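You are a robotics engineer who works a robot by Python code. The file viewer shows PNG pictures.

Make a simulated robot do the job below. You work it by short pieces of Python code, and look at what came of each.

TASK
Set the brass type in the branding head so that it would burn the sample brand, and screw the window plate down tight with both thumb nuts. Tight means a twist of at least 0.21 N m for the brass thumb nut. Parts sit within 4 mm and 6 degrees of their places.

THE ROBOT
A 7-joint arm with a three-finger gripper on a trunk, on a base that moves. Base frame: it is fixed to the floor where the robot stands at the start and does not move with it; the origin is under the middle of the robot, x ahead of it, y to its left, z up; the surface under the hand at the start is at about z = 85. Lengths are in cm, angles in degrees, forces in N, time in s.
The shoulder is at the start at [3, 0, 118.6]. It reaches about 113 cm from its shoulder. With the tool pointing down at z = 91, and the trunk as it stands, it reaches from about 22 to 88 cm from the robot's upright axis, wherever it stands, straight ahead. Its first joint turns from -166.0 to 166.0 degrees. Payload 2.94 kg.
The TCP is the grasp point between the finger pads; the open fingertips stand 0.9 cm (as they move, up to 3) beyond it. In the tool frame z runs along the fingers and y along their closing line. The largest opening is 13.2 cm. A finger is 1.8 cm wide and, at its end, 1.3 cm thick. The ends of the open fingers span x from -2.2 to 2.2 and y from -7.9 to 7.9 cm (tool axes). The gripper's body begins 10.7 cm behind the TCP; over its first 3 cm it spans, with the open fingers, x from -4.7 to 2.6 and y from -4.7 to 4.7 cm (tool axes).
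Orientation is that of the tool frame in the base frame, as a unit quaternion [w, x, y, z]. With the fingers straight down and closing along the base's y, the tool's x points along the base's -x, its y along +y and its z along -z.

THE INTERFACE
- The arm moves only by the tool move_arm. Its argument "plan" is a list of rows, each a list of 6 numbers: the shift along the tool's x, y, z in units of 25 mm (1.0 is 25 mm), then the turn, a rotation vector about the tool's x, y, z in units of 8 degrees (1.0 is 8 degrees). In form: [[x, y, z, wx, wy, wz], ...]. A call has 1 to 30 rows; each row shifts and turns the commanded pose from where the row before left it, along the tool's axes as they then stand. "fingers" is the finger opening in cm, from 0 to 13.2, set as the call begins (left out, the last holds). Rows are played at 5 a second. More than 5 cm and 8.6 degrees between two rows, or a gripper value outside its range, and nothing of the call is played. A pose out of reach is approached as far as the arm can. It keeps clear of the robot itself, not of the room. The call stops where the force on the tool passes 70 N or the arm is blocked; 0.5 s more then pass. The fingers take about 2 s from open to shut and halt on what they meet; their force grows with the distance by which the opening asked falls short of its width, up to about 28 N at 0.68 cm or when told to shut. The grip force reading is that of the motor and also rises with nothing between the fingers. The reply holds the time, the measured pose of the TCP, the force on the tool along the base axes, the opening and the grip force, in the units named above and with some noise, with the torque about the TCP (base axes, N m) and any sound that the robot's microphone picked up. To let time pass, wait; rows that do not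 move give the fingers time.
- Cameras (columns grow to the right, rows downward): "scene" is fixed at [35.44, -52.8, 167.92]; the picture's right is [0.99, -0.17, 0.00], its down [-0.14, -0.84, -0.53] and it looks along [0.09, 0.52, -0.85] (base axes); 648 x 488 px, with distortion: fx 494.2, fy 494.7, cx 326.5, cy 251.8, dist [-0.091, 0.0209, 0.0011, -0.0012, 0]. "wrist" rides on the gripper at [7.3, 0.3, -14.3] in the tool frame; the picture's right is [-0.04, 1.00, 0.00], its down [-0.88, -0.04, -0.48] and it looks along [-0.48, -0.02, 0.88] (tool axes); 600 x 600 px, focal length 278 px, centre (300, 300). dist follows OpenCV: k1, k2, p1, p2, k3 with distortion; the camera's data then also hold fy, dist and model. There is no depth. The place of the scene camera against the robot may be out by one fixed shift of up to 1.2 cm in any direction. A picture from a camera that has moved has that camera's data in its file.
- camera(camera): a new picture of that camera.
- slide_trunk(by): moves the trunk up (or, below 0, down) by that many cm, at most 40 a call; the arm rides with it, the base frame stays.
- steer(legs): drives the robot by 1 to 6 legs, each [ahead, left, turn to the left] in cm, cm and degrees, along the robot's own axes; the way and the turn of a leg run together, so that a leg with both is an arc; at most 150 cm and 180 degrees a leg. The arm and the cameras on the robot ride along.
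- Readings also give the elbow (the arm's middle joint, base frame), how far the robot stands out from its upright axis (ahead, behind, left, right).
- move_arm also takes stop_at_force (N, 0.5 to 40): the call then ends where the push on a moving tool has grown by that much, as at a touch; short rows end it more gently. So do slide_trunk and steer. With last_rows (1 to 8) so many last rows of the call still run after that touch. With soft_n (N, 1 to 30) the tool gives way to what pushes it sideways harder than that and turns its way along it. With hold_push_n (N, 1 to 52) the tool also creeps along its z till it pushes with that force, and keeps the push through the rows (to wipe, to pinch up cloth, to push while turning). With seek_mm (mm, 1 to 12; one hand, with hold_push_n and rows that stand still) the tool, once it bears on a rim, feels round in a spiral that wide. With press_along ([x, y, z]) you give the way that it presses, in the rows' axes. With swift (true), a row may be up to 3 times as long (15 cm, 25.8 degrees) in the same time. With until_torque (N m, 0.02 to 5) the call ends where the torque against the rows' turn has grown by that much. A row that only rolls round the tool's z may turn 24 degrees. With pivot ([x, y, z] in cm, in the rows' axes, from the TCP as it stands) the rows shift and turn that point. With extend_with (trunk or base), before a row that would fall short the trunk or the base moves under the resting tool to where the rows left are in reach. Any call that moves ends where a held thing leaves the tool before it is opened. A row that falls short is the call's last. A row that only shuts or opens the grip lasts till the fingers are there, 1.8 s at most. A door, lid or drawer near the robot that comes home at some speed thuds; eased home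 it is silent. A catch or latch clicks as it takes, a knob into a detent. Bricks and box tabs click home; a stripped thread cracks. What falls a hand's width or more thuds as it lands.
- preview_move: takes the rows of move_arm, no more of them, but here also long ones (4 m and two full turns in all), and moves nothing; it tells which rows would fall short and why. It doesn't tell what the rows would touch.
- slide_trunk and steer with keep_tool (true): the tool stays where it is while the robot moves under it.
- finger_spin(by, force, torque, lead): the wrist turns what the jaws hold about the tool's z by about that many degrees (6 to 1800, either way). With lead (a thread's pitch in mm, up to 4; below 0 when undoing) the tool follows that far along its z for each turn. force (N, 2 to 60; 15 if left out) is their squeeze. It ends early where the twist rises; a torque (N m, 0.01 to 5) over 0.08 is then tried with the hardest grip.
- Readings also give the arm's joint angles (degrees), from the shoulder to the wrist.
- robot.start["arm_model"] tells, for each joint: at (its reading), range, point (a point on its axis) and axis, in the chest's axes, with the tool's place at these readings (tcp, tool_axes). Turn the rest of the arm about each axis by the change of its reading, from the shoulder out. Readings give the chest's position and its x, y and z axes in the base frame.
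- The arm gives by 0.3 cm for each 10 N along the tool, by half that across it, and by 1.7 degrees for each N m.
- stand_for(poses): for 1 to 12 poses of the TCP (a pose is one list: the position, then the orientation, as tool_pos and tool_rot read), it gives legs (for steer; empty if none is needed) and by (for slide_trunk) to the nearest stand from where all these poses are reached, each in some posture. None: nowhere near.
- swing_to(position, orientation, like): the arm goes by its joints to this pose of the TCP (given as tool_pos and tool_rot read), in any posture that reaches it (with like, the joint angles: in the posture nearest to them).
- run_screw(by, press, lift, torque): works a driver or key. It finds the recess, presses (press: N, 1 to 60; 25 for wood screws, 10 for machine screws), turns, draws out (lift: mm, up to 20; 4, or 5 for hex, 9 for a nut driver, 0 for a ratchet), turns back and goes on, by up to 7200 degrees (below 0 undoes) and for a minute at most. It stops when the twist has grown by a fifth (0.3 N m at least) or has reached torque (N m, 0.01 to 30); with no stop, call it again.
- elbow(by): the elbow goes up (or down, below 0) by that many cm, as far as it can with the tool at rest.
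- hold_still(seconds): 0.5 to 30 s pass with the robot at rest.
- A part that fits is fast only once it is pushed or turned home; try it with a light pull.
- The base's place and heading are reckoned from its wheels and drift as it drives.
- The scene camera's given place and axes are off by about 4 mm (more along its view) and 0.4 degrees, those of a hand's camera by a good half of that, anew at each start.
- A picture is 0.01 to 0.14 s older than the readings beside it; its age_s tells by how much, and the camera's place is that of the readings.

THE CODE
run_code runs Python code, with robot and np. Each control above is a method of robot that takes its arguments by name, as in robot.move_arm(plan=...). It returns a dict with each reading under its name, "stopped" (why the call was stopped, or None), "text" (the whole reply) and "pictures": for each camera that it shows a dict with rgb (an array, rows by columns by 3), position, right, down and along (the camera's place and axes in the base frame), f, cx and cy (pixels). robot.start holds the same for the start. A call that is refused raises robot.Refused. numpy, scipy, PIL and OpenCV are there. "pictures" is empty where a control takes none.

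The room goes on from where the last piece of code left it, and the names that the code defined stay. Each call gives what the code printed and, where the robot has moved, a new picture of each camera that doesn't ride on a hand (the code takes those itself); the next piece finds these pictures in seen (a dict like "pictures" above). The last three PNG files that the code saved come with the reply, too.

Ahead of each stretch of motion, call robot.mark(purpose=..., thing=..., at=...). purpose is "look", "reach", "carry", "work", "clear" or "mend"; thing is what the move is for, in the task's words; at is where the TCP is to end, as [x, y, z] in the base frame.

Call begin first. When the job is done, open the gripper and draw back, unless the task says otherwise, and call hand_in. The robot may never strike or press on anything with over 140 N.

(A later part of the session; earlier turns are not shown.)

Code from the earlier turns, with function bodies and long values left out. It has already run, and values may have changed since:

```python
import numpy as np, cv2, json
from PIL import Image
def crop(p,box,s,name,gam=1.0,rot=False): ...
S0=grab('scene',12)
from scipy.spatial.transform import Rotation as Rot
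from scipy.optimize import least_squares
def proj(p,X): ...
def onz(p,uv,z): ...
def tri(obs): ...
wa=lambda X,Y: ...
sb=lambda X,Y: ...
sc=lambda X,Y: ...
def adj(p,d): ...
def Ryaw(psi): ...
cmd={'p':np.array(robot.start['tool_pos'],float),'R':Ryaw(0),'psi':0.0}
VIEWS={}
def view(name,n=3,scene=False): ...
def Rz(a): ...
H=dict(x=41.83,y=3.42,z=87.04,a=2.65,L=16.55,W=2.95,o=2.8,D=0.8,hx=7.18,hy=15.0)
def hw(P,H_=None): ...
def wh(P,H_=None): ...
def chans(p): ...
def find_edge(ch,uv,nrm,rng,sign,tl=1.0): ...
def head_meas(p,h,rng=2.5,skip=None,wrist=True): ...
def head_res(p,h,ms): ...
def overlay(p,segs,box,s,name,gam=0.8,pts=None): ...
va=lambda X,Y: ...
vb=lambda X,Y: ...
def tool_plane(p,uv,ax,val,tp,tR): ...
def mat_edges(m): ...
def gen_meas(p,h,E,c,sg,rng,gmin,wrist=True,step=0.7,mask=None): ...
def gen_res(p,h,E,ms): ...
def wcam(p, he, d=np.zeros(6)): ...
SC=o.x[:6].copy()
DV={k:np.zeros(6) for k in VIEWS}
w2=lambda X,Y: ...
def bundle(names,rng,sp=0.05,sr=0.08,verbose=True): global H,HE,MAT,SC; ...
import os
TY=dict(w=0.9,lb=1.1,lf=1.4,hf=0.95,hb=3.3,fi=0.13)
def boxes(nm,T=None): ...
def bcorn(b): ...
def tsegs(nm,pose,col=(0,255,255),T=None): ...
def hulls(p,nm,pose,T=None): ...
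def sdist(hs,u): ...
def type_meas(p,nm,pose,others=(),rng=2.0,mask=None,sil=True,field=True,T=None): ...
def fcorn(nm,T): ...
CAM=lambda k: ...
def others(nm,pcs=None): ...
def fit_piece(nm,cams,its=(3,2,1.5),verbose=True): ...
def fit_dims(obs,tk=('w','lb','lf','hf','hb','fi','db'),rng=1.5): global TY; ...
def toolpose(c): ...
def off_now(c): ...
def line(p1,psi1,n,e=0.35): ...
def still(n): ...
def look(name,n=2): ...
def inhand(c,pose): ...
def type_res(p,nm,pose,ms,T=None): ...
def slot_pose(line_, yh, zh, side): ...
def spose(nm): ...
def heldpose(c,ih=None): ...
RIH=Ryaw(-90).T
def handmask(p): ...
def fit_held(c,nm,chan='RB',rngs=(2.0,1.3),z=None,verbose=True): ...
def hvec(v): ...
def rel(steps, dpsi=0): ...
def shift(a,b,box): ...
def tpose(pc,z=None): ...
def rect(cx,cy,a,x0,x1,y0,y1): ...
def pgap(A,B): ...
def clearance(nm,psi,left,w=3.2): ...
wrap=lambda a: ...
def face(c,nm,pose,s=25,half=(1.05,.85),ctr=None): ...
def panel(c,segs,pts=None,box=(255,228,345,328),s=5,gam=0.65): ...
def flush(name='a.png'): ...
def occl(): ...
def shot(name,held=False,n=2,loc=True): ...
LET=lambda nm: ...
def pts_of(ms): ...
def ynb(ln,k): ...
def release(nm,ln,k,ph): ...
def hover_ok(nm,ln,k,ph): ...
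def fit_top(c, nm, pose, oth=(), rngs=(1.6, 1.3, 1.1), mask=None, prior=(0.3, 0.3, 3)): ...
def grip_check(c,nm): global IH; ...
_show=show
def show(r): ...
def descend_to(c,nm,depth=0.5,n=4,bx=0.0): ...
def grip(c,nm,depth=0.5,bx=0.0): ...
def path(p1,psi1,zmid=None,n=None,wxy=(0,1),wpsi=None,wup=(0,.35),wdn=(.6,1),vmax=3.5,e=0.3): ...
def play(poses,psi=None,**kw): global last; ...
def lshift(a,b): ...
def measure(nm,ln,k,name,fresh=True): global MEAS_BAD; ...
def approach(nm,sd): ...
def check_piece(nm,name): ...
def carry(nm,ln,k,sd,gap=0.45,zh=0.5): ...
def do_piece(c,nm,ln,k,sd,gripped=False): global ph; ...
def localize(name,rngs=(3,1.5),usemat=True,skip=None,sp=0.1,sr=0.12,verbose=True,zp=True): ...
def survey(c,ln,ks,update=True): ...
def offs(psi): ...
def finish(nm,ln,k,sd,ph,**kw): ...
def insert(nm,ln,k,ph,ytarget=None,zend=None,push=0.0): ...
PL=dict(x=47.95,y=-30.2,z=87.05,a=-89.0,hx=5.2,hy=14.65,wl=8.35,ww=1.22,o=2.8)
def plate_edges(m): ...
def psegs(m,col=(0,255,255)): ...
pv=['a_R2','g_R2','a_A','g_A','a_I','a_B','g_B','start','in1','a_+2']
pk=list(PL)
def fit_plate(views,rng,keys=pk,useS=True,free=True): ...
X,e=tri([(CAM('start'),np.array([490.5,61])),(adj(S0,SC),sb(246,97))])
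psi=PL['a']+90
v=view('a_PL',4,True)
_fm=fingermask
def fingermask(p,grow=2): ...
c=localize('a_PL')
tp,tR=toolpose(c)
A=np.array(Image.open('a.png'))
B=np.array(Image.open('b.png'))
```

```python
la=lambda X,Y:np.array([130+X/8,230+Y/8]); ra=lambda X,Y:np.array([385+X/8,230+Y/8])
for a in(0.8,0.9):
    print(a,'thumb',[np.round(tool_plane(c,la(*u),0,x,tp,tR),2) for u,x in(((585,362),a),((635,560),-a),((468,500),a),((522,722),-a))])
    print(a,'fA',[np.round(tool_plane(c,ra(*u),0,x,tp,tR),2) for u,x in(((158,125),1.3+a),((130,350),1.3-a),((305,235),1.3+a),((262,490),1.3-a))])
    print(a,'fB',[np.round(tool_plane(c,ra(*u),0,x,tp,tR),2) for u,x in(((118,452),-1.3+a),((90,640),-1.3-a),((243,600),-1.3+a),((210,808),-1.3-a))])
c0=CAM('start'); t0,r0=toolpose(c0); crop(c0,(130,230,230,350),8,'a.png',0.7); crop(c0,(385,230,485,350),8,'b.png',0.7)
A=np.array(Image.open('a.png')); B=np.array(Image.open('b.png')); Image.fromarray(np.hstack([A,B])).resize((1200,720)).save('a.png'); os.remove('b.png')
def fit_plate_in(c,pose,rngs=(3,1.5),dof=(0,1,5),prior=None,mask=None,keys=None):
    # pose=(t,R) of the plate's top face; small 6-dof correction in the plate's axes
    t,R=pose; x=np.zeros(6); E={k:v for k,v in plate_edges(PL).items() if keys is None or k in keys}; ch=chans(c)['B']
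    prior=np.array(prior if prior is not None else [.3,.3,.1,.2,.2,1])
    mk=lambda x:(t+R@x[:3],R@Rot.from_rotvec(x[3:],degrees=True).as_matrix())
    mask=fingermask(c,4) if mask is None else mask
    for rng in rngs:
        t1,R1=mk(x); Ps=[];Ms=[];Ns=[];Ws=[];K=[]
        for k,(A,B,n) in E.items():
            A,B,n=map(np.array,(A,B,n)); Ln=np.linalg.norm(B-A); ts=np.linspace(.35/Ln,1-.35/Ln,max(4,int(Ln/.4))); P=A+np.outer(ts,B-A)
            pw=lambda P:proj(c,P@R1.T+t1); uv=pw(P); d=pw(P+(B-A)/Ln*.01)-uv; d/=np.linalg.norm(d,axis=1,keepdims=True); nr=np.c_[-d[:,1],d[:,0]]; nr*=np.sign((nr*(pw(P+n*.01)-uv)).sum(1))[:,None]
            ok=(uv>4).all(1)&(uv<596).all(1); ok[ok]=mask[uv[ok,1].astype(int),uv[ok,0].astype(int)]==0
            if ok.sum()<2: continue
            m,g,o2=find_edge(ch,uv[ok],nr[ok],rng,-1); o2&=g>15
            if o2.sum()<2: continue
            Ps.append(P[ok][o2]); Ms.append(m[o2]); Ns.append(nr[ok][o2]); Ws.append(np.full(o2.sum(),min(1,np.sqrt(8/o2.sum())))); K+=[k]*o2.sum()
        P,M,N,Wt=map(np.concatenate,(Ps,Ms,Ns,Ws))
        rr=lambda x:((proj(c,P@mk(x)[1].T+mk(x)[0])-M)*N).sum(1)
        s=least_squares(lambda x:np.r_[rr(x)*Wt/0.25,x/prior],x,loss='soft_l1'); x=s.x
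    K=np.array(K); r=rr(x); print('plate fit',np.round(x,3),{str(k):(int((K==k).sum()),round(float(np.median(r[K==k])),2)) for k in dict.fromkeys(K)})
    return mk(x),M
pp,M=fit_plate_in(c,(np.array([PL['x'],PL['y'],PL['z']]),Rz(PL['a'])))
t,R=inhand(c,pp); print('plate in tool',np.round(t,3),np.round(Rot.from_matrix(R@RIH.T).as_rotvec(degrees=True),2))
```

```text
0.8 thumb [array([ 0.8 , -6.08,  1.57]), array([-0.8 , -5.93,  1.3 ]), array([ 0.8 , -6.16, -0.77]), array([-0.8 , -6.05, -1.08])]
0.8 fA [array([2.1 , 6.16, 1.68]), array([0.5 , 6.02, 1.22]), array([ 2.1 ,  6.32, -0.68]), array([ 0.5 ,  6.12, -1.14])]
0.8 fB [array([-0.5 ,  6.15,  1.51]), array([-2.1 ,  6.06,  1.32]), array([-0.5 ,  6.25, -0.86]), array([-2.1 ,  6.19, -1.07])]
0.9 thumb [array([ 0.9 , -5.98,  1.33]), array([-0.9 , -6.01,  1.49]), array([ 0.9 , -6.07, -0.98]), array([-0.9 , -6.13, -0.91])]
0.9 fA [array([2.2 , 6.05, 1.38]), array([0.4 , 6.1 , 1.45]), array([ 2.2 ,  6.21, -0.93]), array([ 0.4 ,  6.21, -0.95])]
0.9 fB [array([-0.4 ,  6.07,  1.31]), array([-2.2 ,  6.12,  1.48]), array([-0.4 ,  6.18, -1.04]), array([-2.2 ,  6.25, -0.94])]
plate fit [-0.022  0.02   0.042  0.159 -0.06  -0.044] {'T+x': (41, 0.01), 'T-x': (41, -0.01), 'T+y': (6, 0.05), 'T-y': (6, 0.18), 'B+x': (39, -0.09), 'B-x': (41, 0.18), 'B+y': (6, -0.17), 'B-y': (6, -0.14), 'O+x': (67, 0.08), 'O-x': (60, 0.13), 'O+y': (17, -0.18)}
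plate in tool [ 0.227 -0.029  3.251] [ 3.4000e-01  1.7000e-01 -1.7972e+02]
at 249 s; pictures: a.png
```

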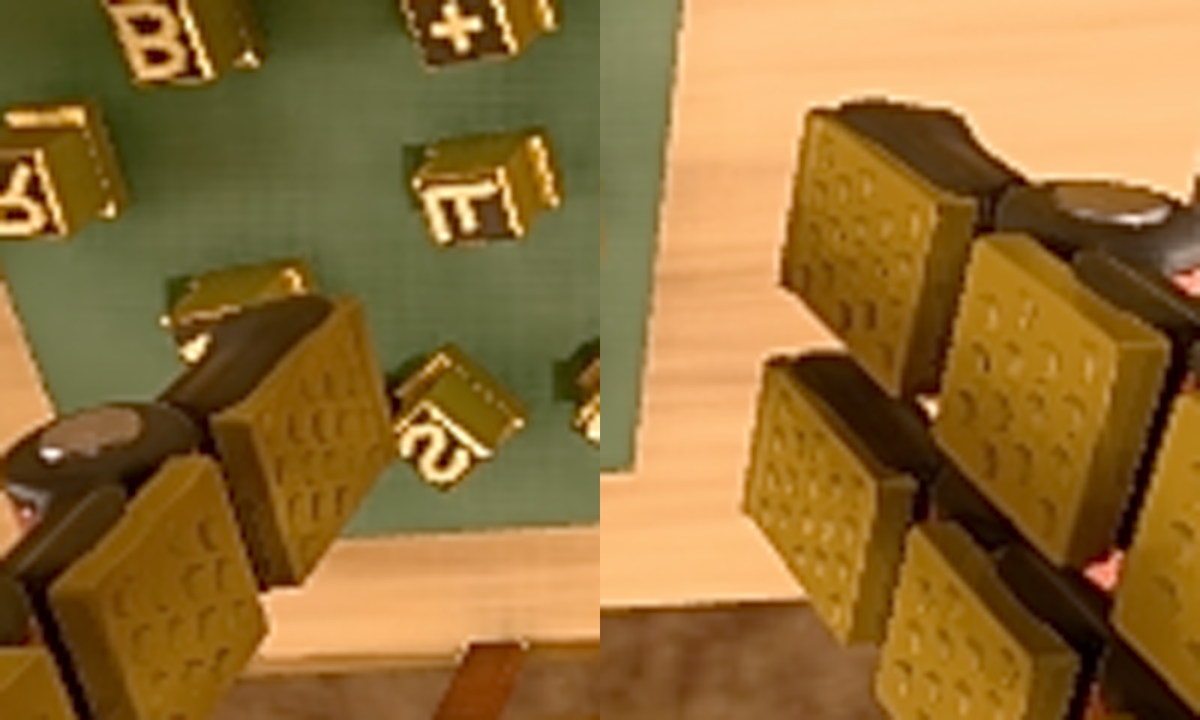

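```python
d=tR@np.array([0.2,-0.03,3.251-1.22])
play(line(cmd['p']+d,cmd['psi']-0.28,5))
r=play(still(2),fingers=9.6); _show(r)
v=view('g_PL',3); chans(v); c=localize('g_PL')
pp,M=fit_plate_in(c,(np.array([PL['x'],PL['y'],PL['z']]),Rz(PL['a'])),prior=[.3,.3,.1,.5,.5,1])
t,R=inhand(c,pp); print('plate in tool',np.round(t,3),np.round(Rot.from_matrix(R@(RIH@Rz(180)).T).as_rotvec(degrees=True),2))
PIH=(t,R)
overlay(c,[],(130,100,490,440),3,'a.png',0.8,pts=M)
```

```text
t 250.4 F [0.4, 0.7, 0.4] w 11.98 gf 0.1
t 252.2 F [-0.4, 0.9, 0.3] w 10.45 gf 27.2
t 252.2 pos [47.7, -30.21, 88.24] err [ 0.06 -0.22  0.04] yaw 0.92 tilt [ 0.   -0.11] F [-0.4, 0.9, 0.3] T [-0.02, -0.13, 0.02] w 10.45 gf 27.2 stop None
    ['mean force: [-0.04, 0.24, 0.54]', "joints allow a turn about the tool's z of: [200.0, -130.0]"]
g_PL true-cmd [ 0.294 -0.191  0.071] yaw 0.05 tilt [ 0.03 -0.19] n 24 mad 0.18
plate fit [ 0.049  0.083 -0.022  0.079 -0.026  0.031] {'T+x': (41, -0.01), 'T-x': (41, 0.11), 'T+y': (6, 0.01), 'T-y': (6, 0.21), 'B+x': (41, 0.19), 'B-x': (40, 0.32), 'B+y': (6, -0.01), 'B-y': (6, -0.12), 'O+x': (59, 0.03), 'O-x': (48, 0.08)}
plate in tool [-0.079  0.022  1.288] [-0.17 -0.05 -0.25]
at 252 s; pictures: scene, a.png
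```

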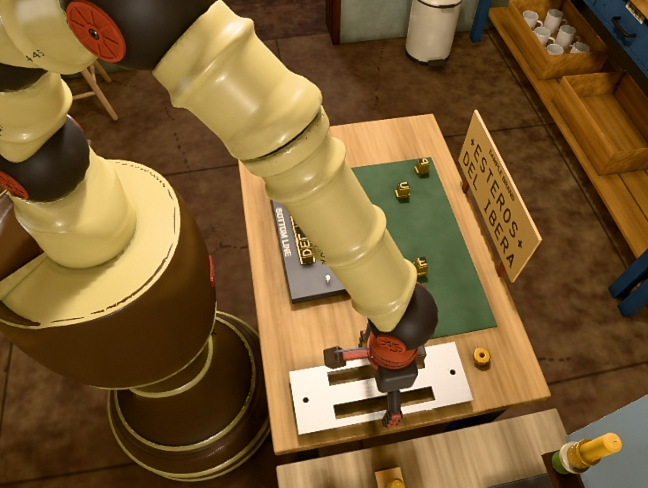

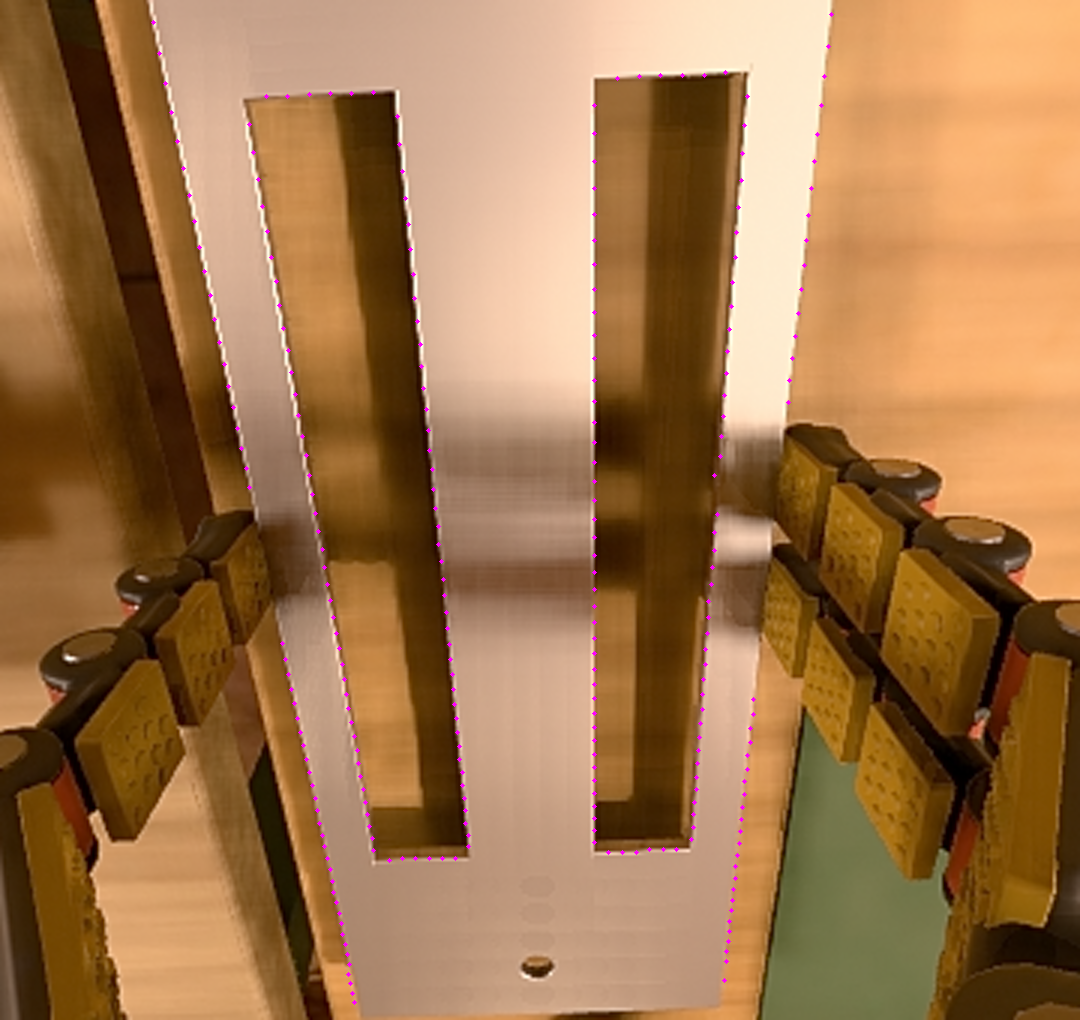

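```python
psi=H['a']-90-0.25
tgt=hw([0,0.05,0])[0]; tgt[2]=89.64+0.6+0.4   # top face of the plate
P=tgt-Ryaw(psi)@PIH[0]
robot.mark(purpose='carry',thing='window plate',at=[float(P[0]),float(P[1]),89.3])
r=play(path(P-offs(psi),psi,zmid=94.2,wxy=(.22,.85),wup=(0,.33),wdn=(.72,1),vmax=3.0),psi=psi); _show(r)
v=view('h_PL',4,True); chans(v)
crop(v,(0,0,600,450),2.4,'a.png',0.8)
```

```text
t 258.4 pos [41.7, 3.4, 91.72] err [-0.14 -0.24 -0.14] yaw -87.49 tilt [-0.41  0.07] F [-0.1, -0.4, -6.4] T [-0.01, 0.01, -0.01] w 10.37 gf 27.6 stop None
    ["joints allow a turn about the tool's z of: [80.0, -260.0]"]
t 258.4 pos [41.7, 3.4, 91.72] err [-0.14 -0.24 -0.14] yaw -87.49 tilt [-0.41  0.07] F [-0.1, -0.4, -6.4] T [-0.01, 0.01, -0.01] w 10.37 gf 27.6 stop None
    ["joints allow a turn about the tool's z of: [80.0, -260.0]"]
at 258 s; pictures: scene, a.png
```

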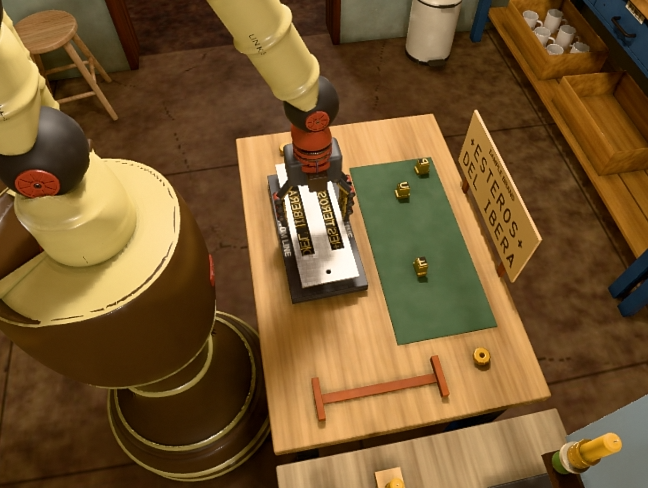

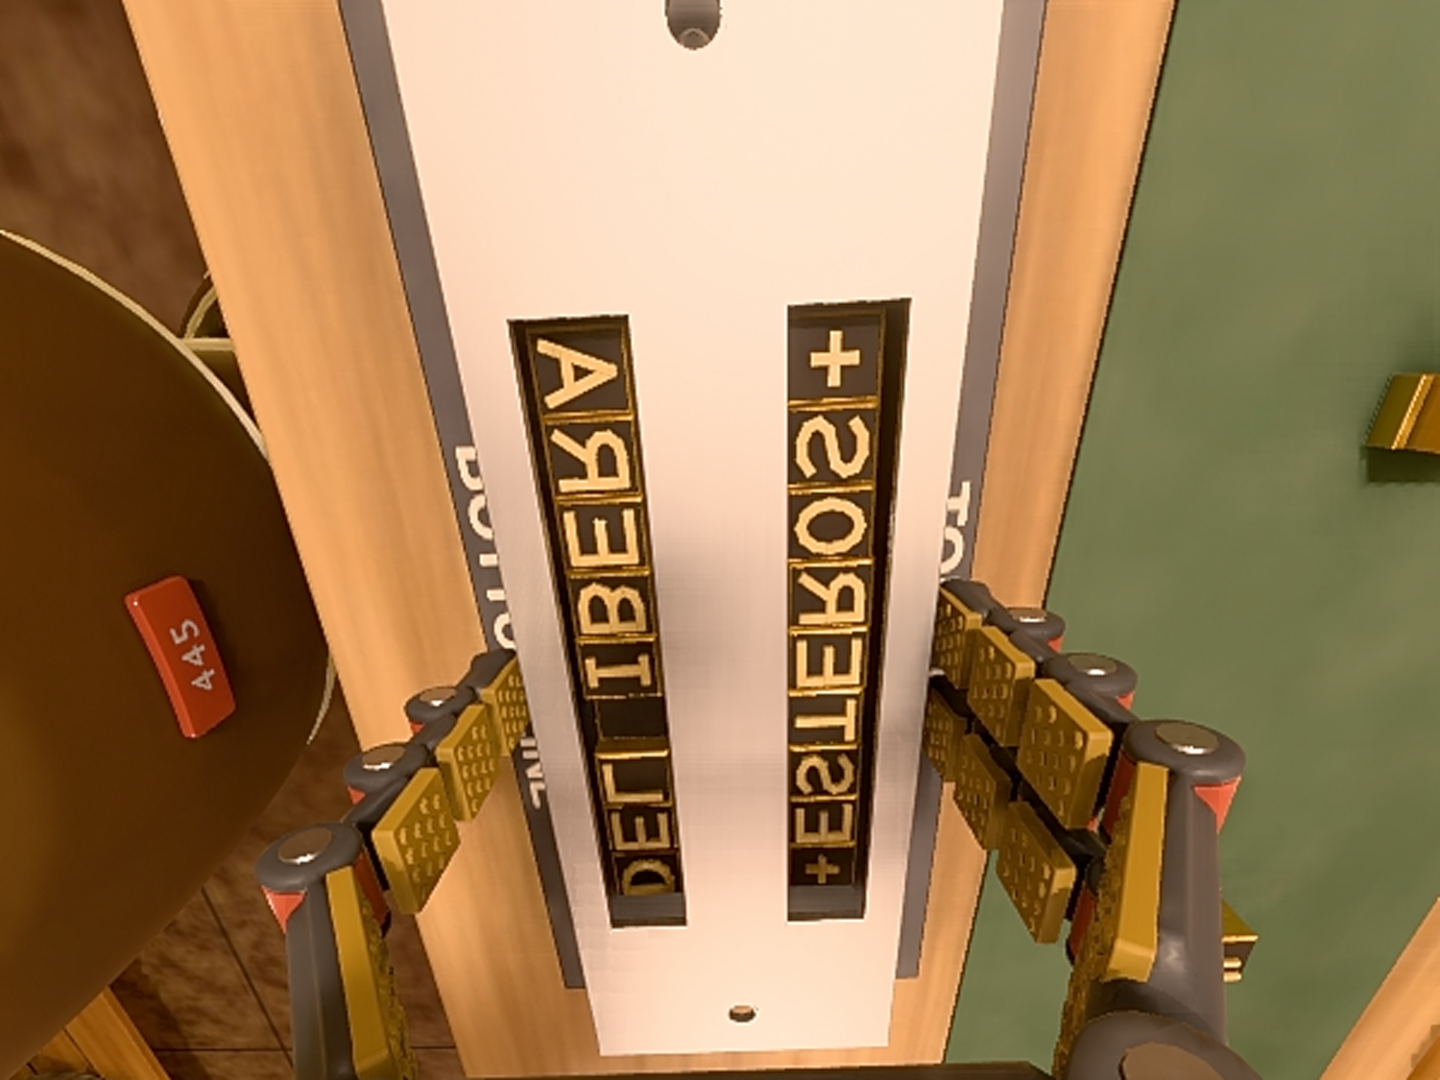

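```python
def plate_state(name,zoff=None):
    p=VIEWS[name]; chans(p); p['occl']=[]; DV.setdefault(name,np.array([0.08,0.04,-0.03,0,0,0]))
    c=CAM(name); tp,tR=toolpose(c); pp=(tp+tR@PIH[0],tR@PIH[1])
    pp,M=fit_plate_in(c,pp,prior=[.1,.1,.08,1,.6,.5]); ih=inhand(c,pp)
    print('plate in tool',np.round(ih[0],3),np.round(Rot.from_matrix(ih[1]@(RIH@Rz(180)).T).as_rotvec(degrees=True),2))
    a,b=PL['hx'],PL['hy']; C=np.array([[sx*a,sy*b,z] for sx in(-1,1) for sy in(-1,1) for z in(0,-.4)])@pp[1].T+pp[0]
    hull=cv2.convexHull(proj(c,C).astype(np.float32))
    p['skip']=lambda uv,P,k:np.array([cv2.pointPolygonTest(hull,(float(u[0]),float(u[1])),True)>-4 for u in uv])
    c=localize(name,zp=False); tp,tR=toolpose(c); pp=(tp+tR@ih[0],tR@ih[1])
    hm=head_meas(c,H,1.5,skip=p['skip']); print([(e[0],len(x),round(float(np.median(x)),2)) for e,x in zip(hm,head_res(c,H,hm))])
    rv=Rot.from_matrix(Rz(H['a']).T@pp[1]@Rz(0 if (Rz(H['a']).T@pp[1])[0,0]>0 else 180)).as_rotvec(degrees=True)
    print('plate top in head coords',np.round(wh(pp[0])[0],3),'rot',np.round(rv,2))
    return c,pp,wh(pp[0])[0],rv
c,pp,pq,rv=plate_state('h_PL')
# top view at the letters' height, with the windows drawn straight down
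def rect_view(c,pp,z,name,s=70,yr=(-9.5,9.5),xr=(-4.8,4.8),gam=0.65):
    X,Y=np.meshgrid(np.arange(xr[1],xr[0],-1/s),np.arange(yr[1],yr[0],-1/s),indexing='ij')
    uv=proj(c,hw(np.c_[X.ravel(),Y.ravel(),np.full(X.size,z)]))-0.5
    im=cv2.remap(c['rgb'].astype(np.float32),uv[:,0].reshape(X.shape).astype(np.float32),uv[:,1].reshape(X.shape).astype(np.float32),cv2.INTER_CUBIC)
    raw=im.copy(); im=(np.clip(im/255,0,1)**gam*255).astype(np.uint8)
    if pp is not None:
        m=dict(PL); m['ww']+=0.03; m['wl']+=0.03
        for k,(A,B,n) in plate_edges(m).items():
            if k[0]=='O': continue
            q=wh(np.array([A,B])@pp[1].T+pp[0]); u=np.c_[(yr[1]-q[:,1])*s,(xr[1]-q[:,0])*s]
            cv2.polylines(im,[np.round(u*16).astype(np.int32)],False,(0,255,255),1,cv2.LINE_AA,4)
    if name: Image.fromarray(im).save(name)
    return raw
ZT=-H['D']+TY['hb']
raw=rect_view(c,pp,ZT,'a.png',s=85)
```

```text
plate fit [-0.006  0.03  -0.035 -0.022 -0.103 -0.018] {'T+x': (41, 0.6), 'T-x': (41, 0.3), 'T+y': (6, 0.09), 'T-y': (6, -0.04), 'B+x': (41, 0.3), 'B-x': (41, 0.6), 'B+y': (6, -0.0), 'B-y': (6, -0.04), 'O+x': (59, 0.3), 'O-x': (51, 0.3)}
plate in tool [-0.109  0.028  1.323] [-0.06 -0.03 -0.23]
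h_PL true-cmd [ 0.122 -0.249 -0.027] yaw -0.02 tilt [-0.39  0.04] n 172 mad 0.12
[('O+x', 55, -0.1), ('O-x', 69, 0.0), ('O-y', 2, 0.05)]
plate top in head coords [ 0.066 -0.041  3.198] rot [ 0.03  0.33 -0.04]
at 258 s; pictures: a.png
```

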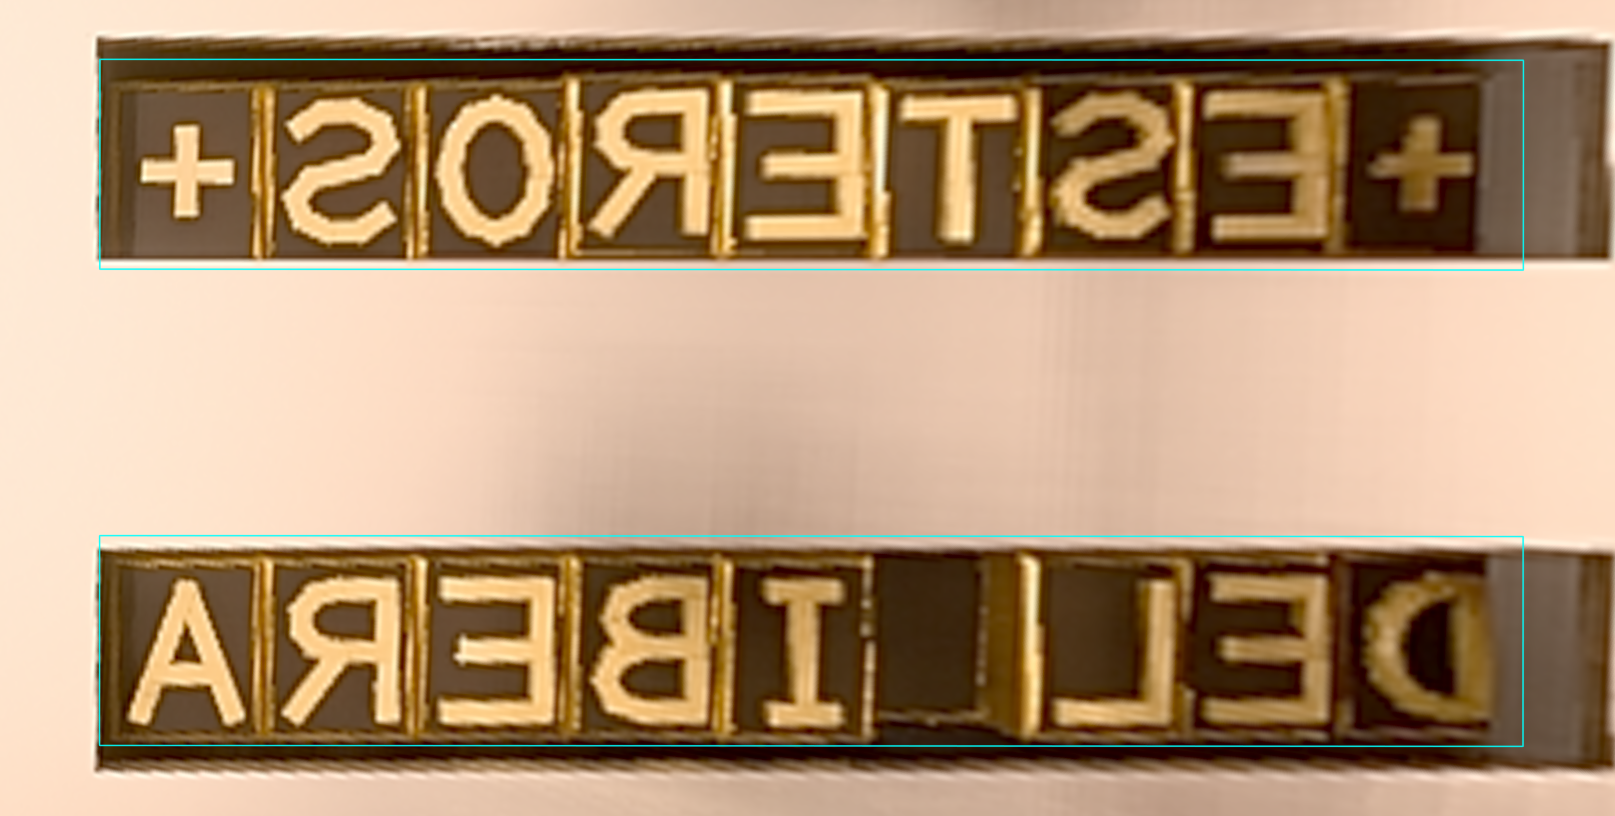

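```python
r=play(rel([[-.03,.07,-.15],[-.05,.13,-.38],[-.05,.15,-.5]])); _show(r)
view('h2_PL',4); c,pp,pq,rv=plate_state('h2_PL')
raw=rect_view(c,pp,ZT,'a.png',s=85)
```

```text
t 259.5 pos [41.78, 3.53, 91.28] err [ 0.   -0.26 -0.08] yaw -87.41 tilt [-0.41  0.07] F [-0.1, -1.2, -6.1] T [0.0, 0.01, -0.01] w 10.37 gf 27.7 stop None
    ["joints allow a turn about the tool's z of: [80.0, -260.0]"]
t 259.5 pos [41.78, 3.53, 91.28] err [ 0.   -0.26 -0.08] yaw -87.41 tilt [-0.41  0.07] F [-0.1, -1.2, -6.1] T [0.0, 0.01, -0.01] w 10.37 gf 27.7 stop None
    ["joints allow a turn about the tool's z of: [80.0, -260.0]"]
plate fit [-0.006  0.03  -0.033 -0.031 -0.133 -0.013] {'T+x': (41, 0.51), 'T-x': (41, 0.3), 'T+y': (6, 0.05), 'T-y': (6, -0.04), 'B+x': (41, 0.31), 'B-x': (41, 0.59), 'B+y': (6, -0.0), 'B-y': (6, -0.04), 'O+x': (59, 0.3), 'O-x': (51, 0.31)}
plate in tool [-0.109  0.028  1.321] [-0.03 -0.02 -0.24]
h2_PL true-cmd [ 0.112 -0.239  0.067] yaw -0.00 tilt [-0.37  0.04] n 170 mad 0.12
[('O+x', 55, -0.1), ('O-x', 68, 0.0), ('O-y', 2, -0.0)]
plate top in head coords [0.007 0.119 2.794] rot [ 0.04  0.33 -0.02]
at 259 s; pictures: scene, a.png
```

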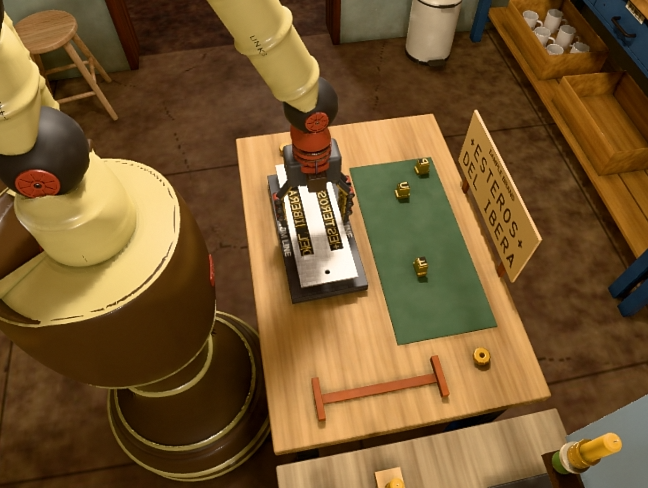

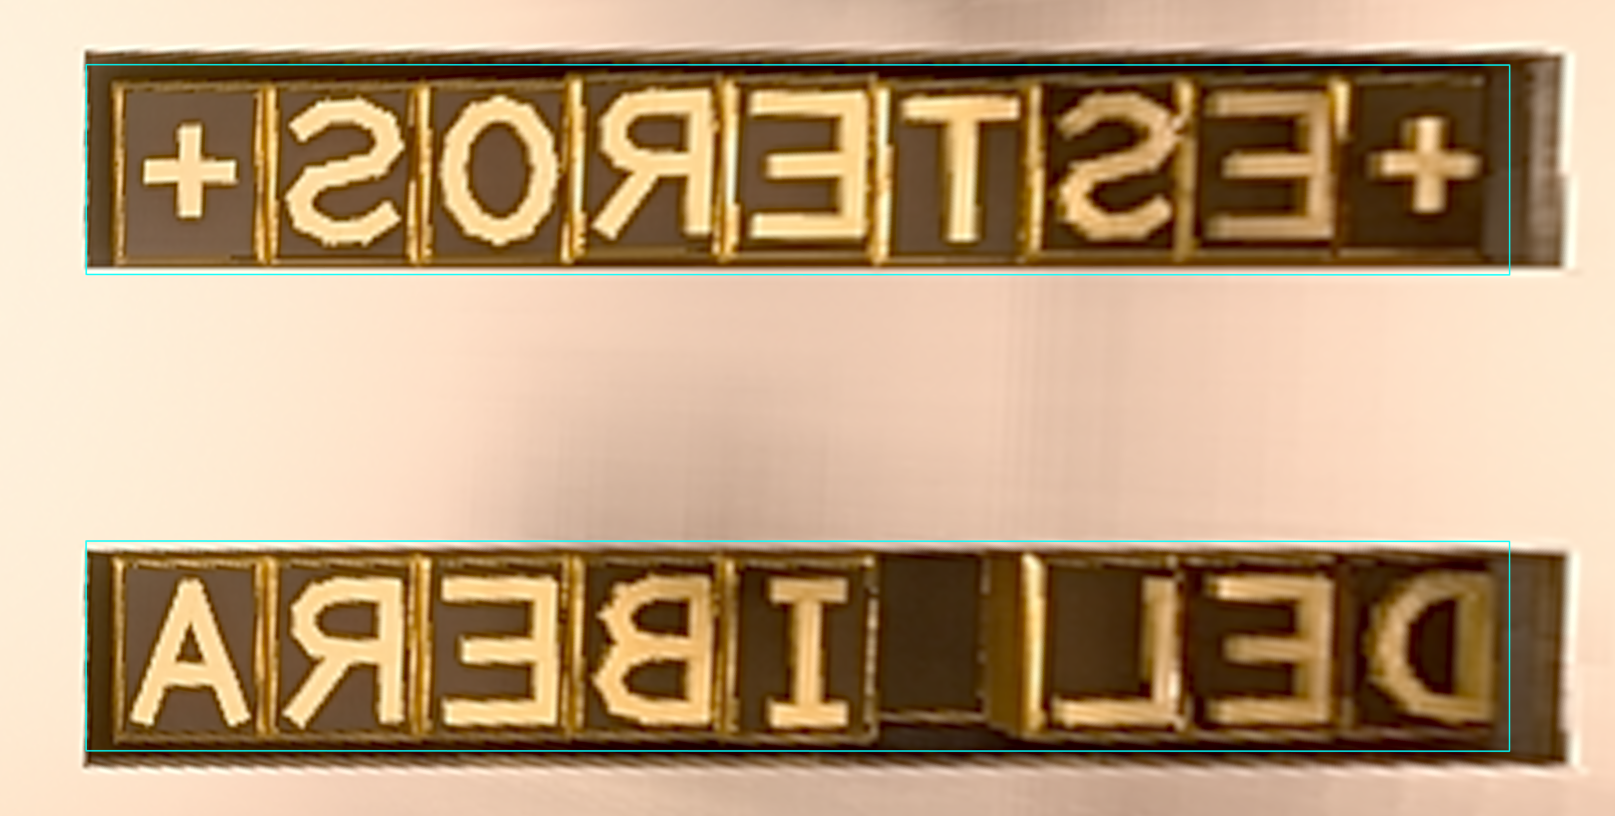

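```python
pc=cmd['p'].copy()
zs=[.1,.22,.34,.47,.62,.8,1.0,1.2,1.42,1.64,1.84,2.0,2.12,2.22,2.3,2.38]
ys=[-.05,-.1,-.13]+[-.14]*13
PSTEP=[[0,y,-z] for y,z in zip(ys,zs)]
r=play(rel(PSTEP),stop_at_force=5.0); _show(r)
view('i_PL',4); c,pp,pq,rv=plate_state('i_PL')
crop(c,(100,0,500,450),2.4,'a.png',0.8)
```

```text
t 262.7 pos [41.77, 3.43, 89.34] err [-0.01 -0.22  0.36] yaw -87.41 tilt [-0.41  0.07] F [0.4, 0.4, -6.1] T [0.01, -0.02, -0.04] w 10.37 gf 27.0 stop stopped in row 14: the force on the tool changed by as much as was asked; the commanded pose now lies on the row's line, as far along as the tool got
    ["joints allow a turn about the tool's z of: [80.0, -260.0]", "stopped in row 14: the force on the tool changed by as much as was asked; the commanded pose now lies on the row's line, as far along as the tool got"]
t 262.7 pos [41.77, 3.43, 89.34] err [-0.01 -0.22  0.36] yaw -87.41 tilt [-0.41  0.07] F [0.4, 0.4, -6.1] T [0.01, -0.02, -0.04] w 10.37 gf 27.0 stop stopped in row 14: the force on the tool changed by as much as was asked; the commanded pose now lies on the row's line, as far along as the tool got
    ["joints allow a turn about the tool's z of: [80.0, -260.0]", "stopped in row 14: the force on the tool changed by as much as was asked; the commanded pose now lies on the row's line, as far along as the tool got"]
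plate fit [-0.015  0.019 -0.11  -0.22  -0.463 -0.029] {'T+x': (24, -0.23), 'T-x': (41, 0.15), 'T+y': (2, -0.18), 'T-y': (6, -0.07), 'B+x': (41, 0.13), 'B-x': (14, -0.27), 'B-y': (6, 0.04), 'O+x': (59, -0.09), 'O-x': (51, -0.09)}
plate in tool [-0.097  0.037  1.399] [ 0.3   0.16 -0.22]
i_PL true-cmd [ 0.083 -0.193  0.466] yaw 0.01 tilt [-0.28  0.02] n 157 mad 0.14
[('O+x', 52, -0.1), ('O-x', 66, 0.0), ('O-y', 7, 0.0)]
plate top in head coords [-0.008  0.038  0.736] rot [ 0.2   0.58 -0.02]
at 263 s; pictures: scene, a.png
```

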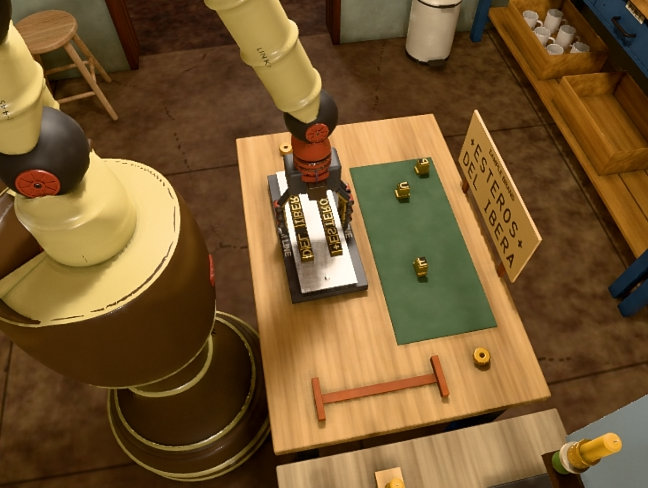

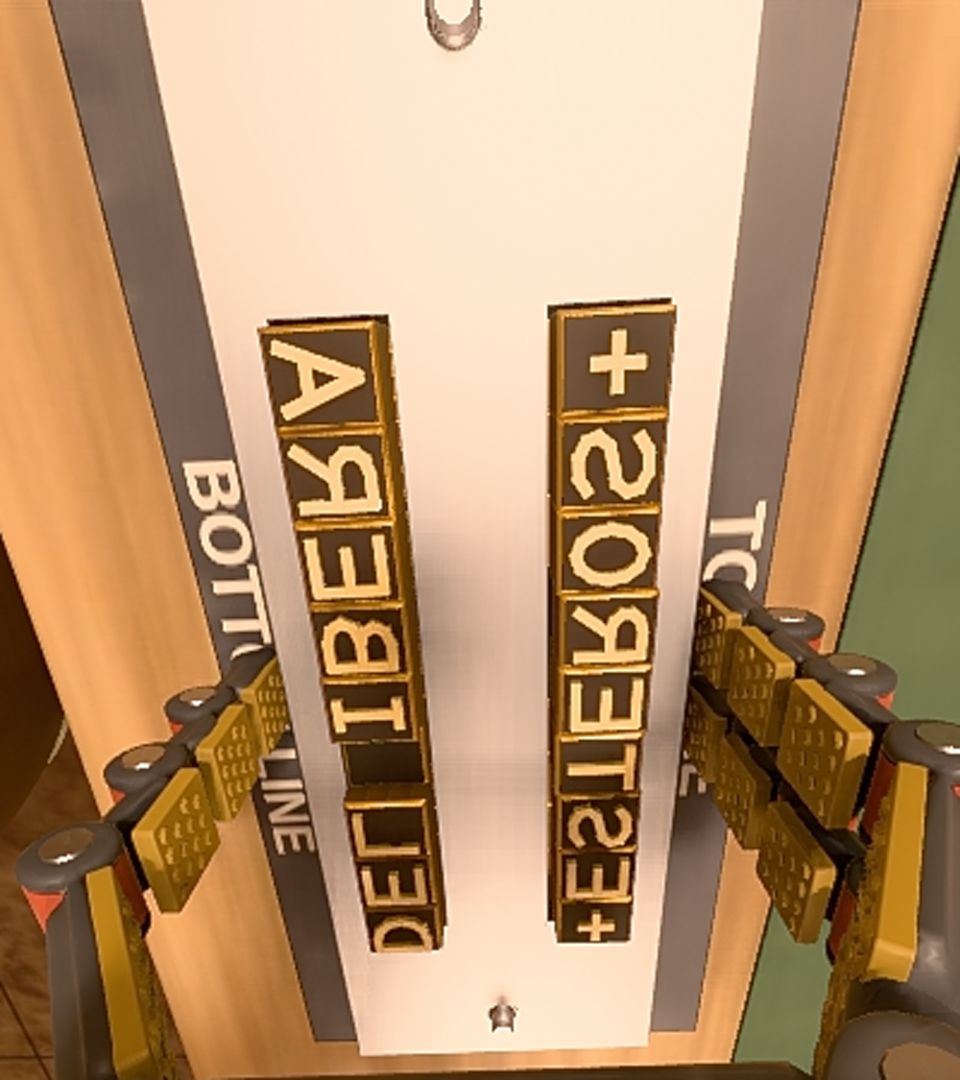

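```python
cmd['p'][2]+=0.44
robot.mark(purpose='clear',thing='window plate',at=list(map(float,cmd['p']+[0,0,4])))
r=play(still(1),fingers=11.6); _show(r)
v=view('r_PL',4,True); chans(v); v['skip']=VIEWS['i_PL']['skip']; v['occl']=[]; DV['r_PL']=DV['i_PL'].copy(); c=localize('r_PL',zp=False)
keys=['T-x','B+x','O+x','O-x','O+y','O-y','T+y','B+y']
pp,M=fit_plate_in(c,(hw([0,0.04,0.42])[0],Rz(H['a'])),prior=[.2,.2,.3,1,1,.5],keys=keys)
print('plate top',np.round(wh(pp[0])[0],3),np.round(Rot.from_matrix(Rz(H['a']).T@pp[1]).as_rotvec(degrees=True),2))
overlay(c,[],(100,0,500,450),2,'a.png',0.8,pts=M)
crop(v['scene'],(265,225,385,310),8,'b.png',0.8)
```

```text
t 263.6 F [0.5, 0.9, 0.1] w 11.64 gf 0.1
t 263.6 pos [41.77, 3.45, 89.36] err [-0.01 -0.2  -0.06] yaw -87.41 tilt [-0.33  0.15] F [0.5, 0.9, 0.1] T [-0.01, -0.02, 0.02] w 11.64 gf 0.1 stop None
    ['mean force: [-0.02, 0.04, -1.03]', "joints allow a turn about the tool's z of: [80.0, -260.0]"]
r_PL true-cmd [ 0.087 -0.163  0.034] yaw 0.00 tilt [-0.24 -0.05] n 167 mad 0.13
plate fit [-0.073  0.017 -0.15  -0.382 -0.221 -0.132] {'T-x': (41, 0.44), 'T+y': (6, -0.06), 'B+x': (41, 0.49), 'B+y': (6, 0.16), 'O+x': (67, 0.17), 'O-x': (69, 0.27), 'O-y': (26, -0.24)}
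plate top [-0.073  0.057  0.27 ] [-0.38 -0.22 -0.13]
at 264 s; pictures: scene, a.png, b.png
```

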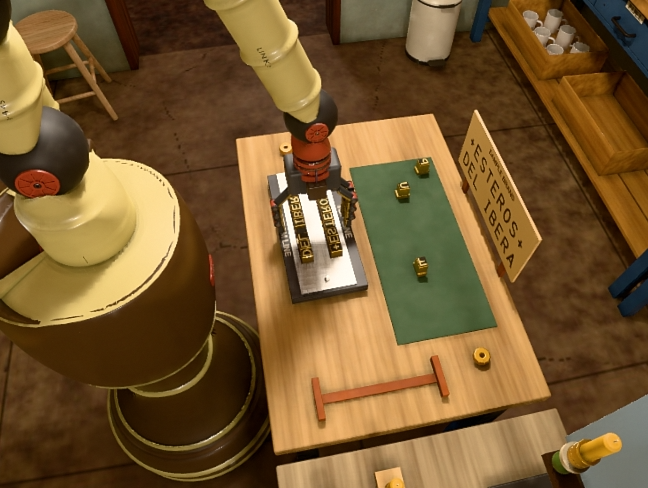

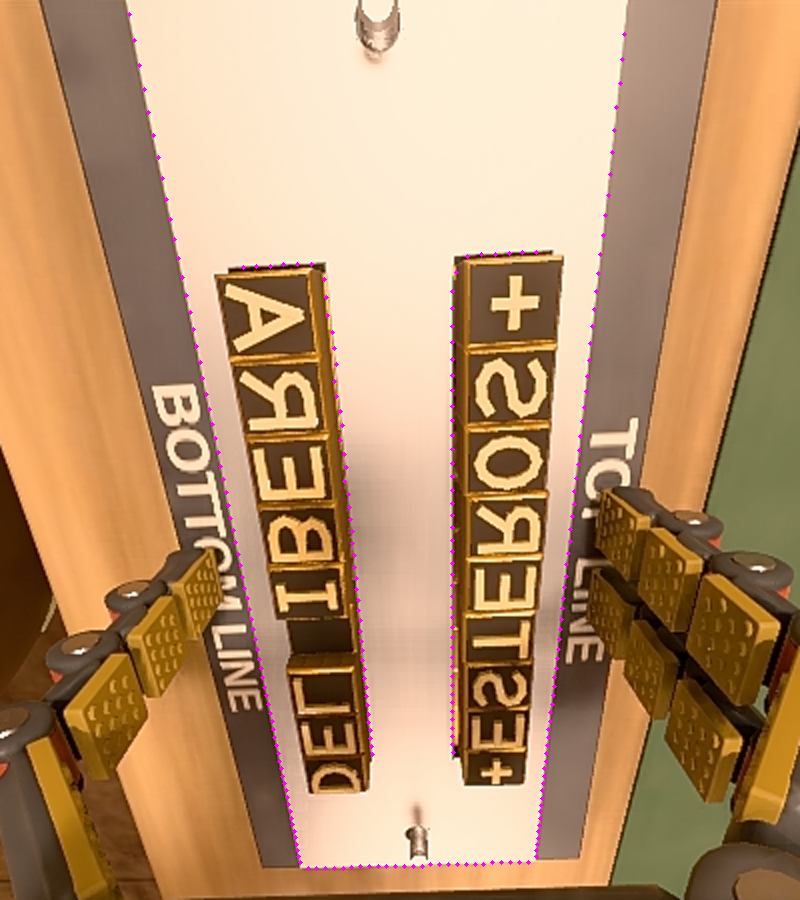

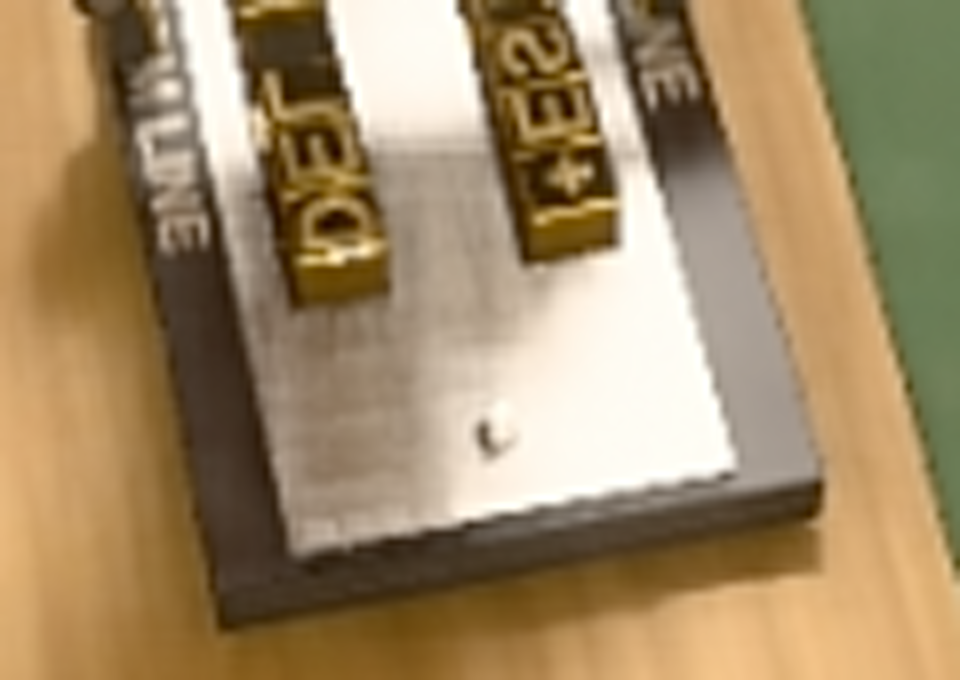

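```python
NL=np.array([38.92,26.40,86.5])
robot.mark(purpose='reach',thing='left brass thumb nut',at=[38.9,26.4,88.3])
play([(cmd['p']+[0,y,z],Ryaw(cmd['psi']+a)) for y,z,a in((0,.6,0),(0,1.8,0),(.2,3.2,0),(.8,4.3,1.5),(1.5,4.8,4))],psi=cmd['psi']+4)
psi=5.0
r=play(path(NL+[0,0,3.8]-offs(psi),psi,zmid=94.6,wxy=(0,.8),wpsi=(0,.9),wup=(0,.2),wdn=(.55,1)),psi=psi,fingers=3.9); _show(r)
v=view('a_NL',4); chans(v); v['occl']=[]
crop(v,(0,0,600,450),2,'a.png',0.8); crop(v,(255,225,345,315),9,'b.png',0.8)
```

```text
t 265.0 F [-1.2, 0.2, 0.5] w 11.64 gf 0.1
t 268.1 F [-0.6, 0.1, -0.2] w 3.92 gf 0.0
t 268.1 pos [38.84, 26.36, 90.15] err [ 0.01 -0.21 -0.08] yaw 5.04 tilt [-0.12  0.11] F [-0.6, 0.1, -0.2] T [0.01, -0.01, 0.01] w 3.92 gf 0.0 stop None
    ["joints allow a turn about the tool's z of: [140.0, -200.0]"]
at 268 s; pictures: scene, a.png, b.png
```

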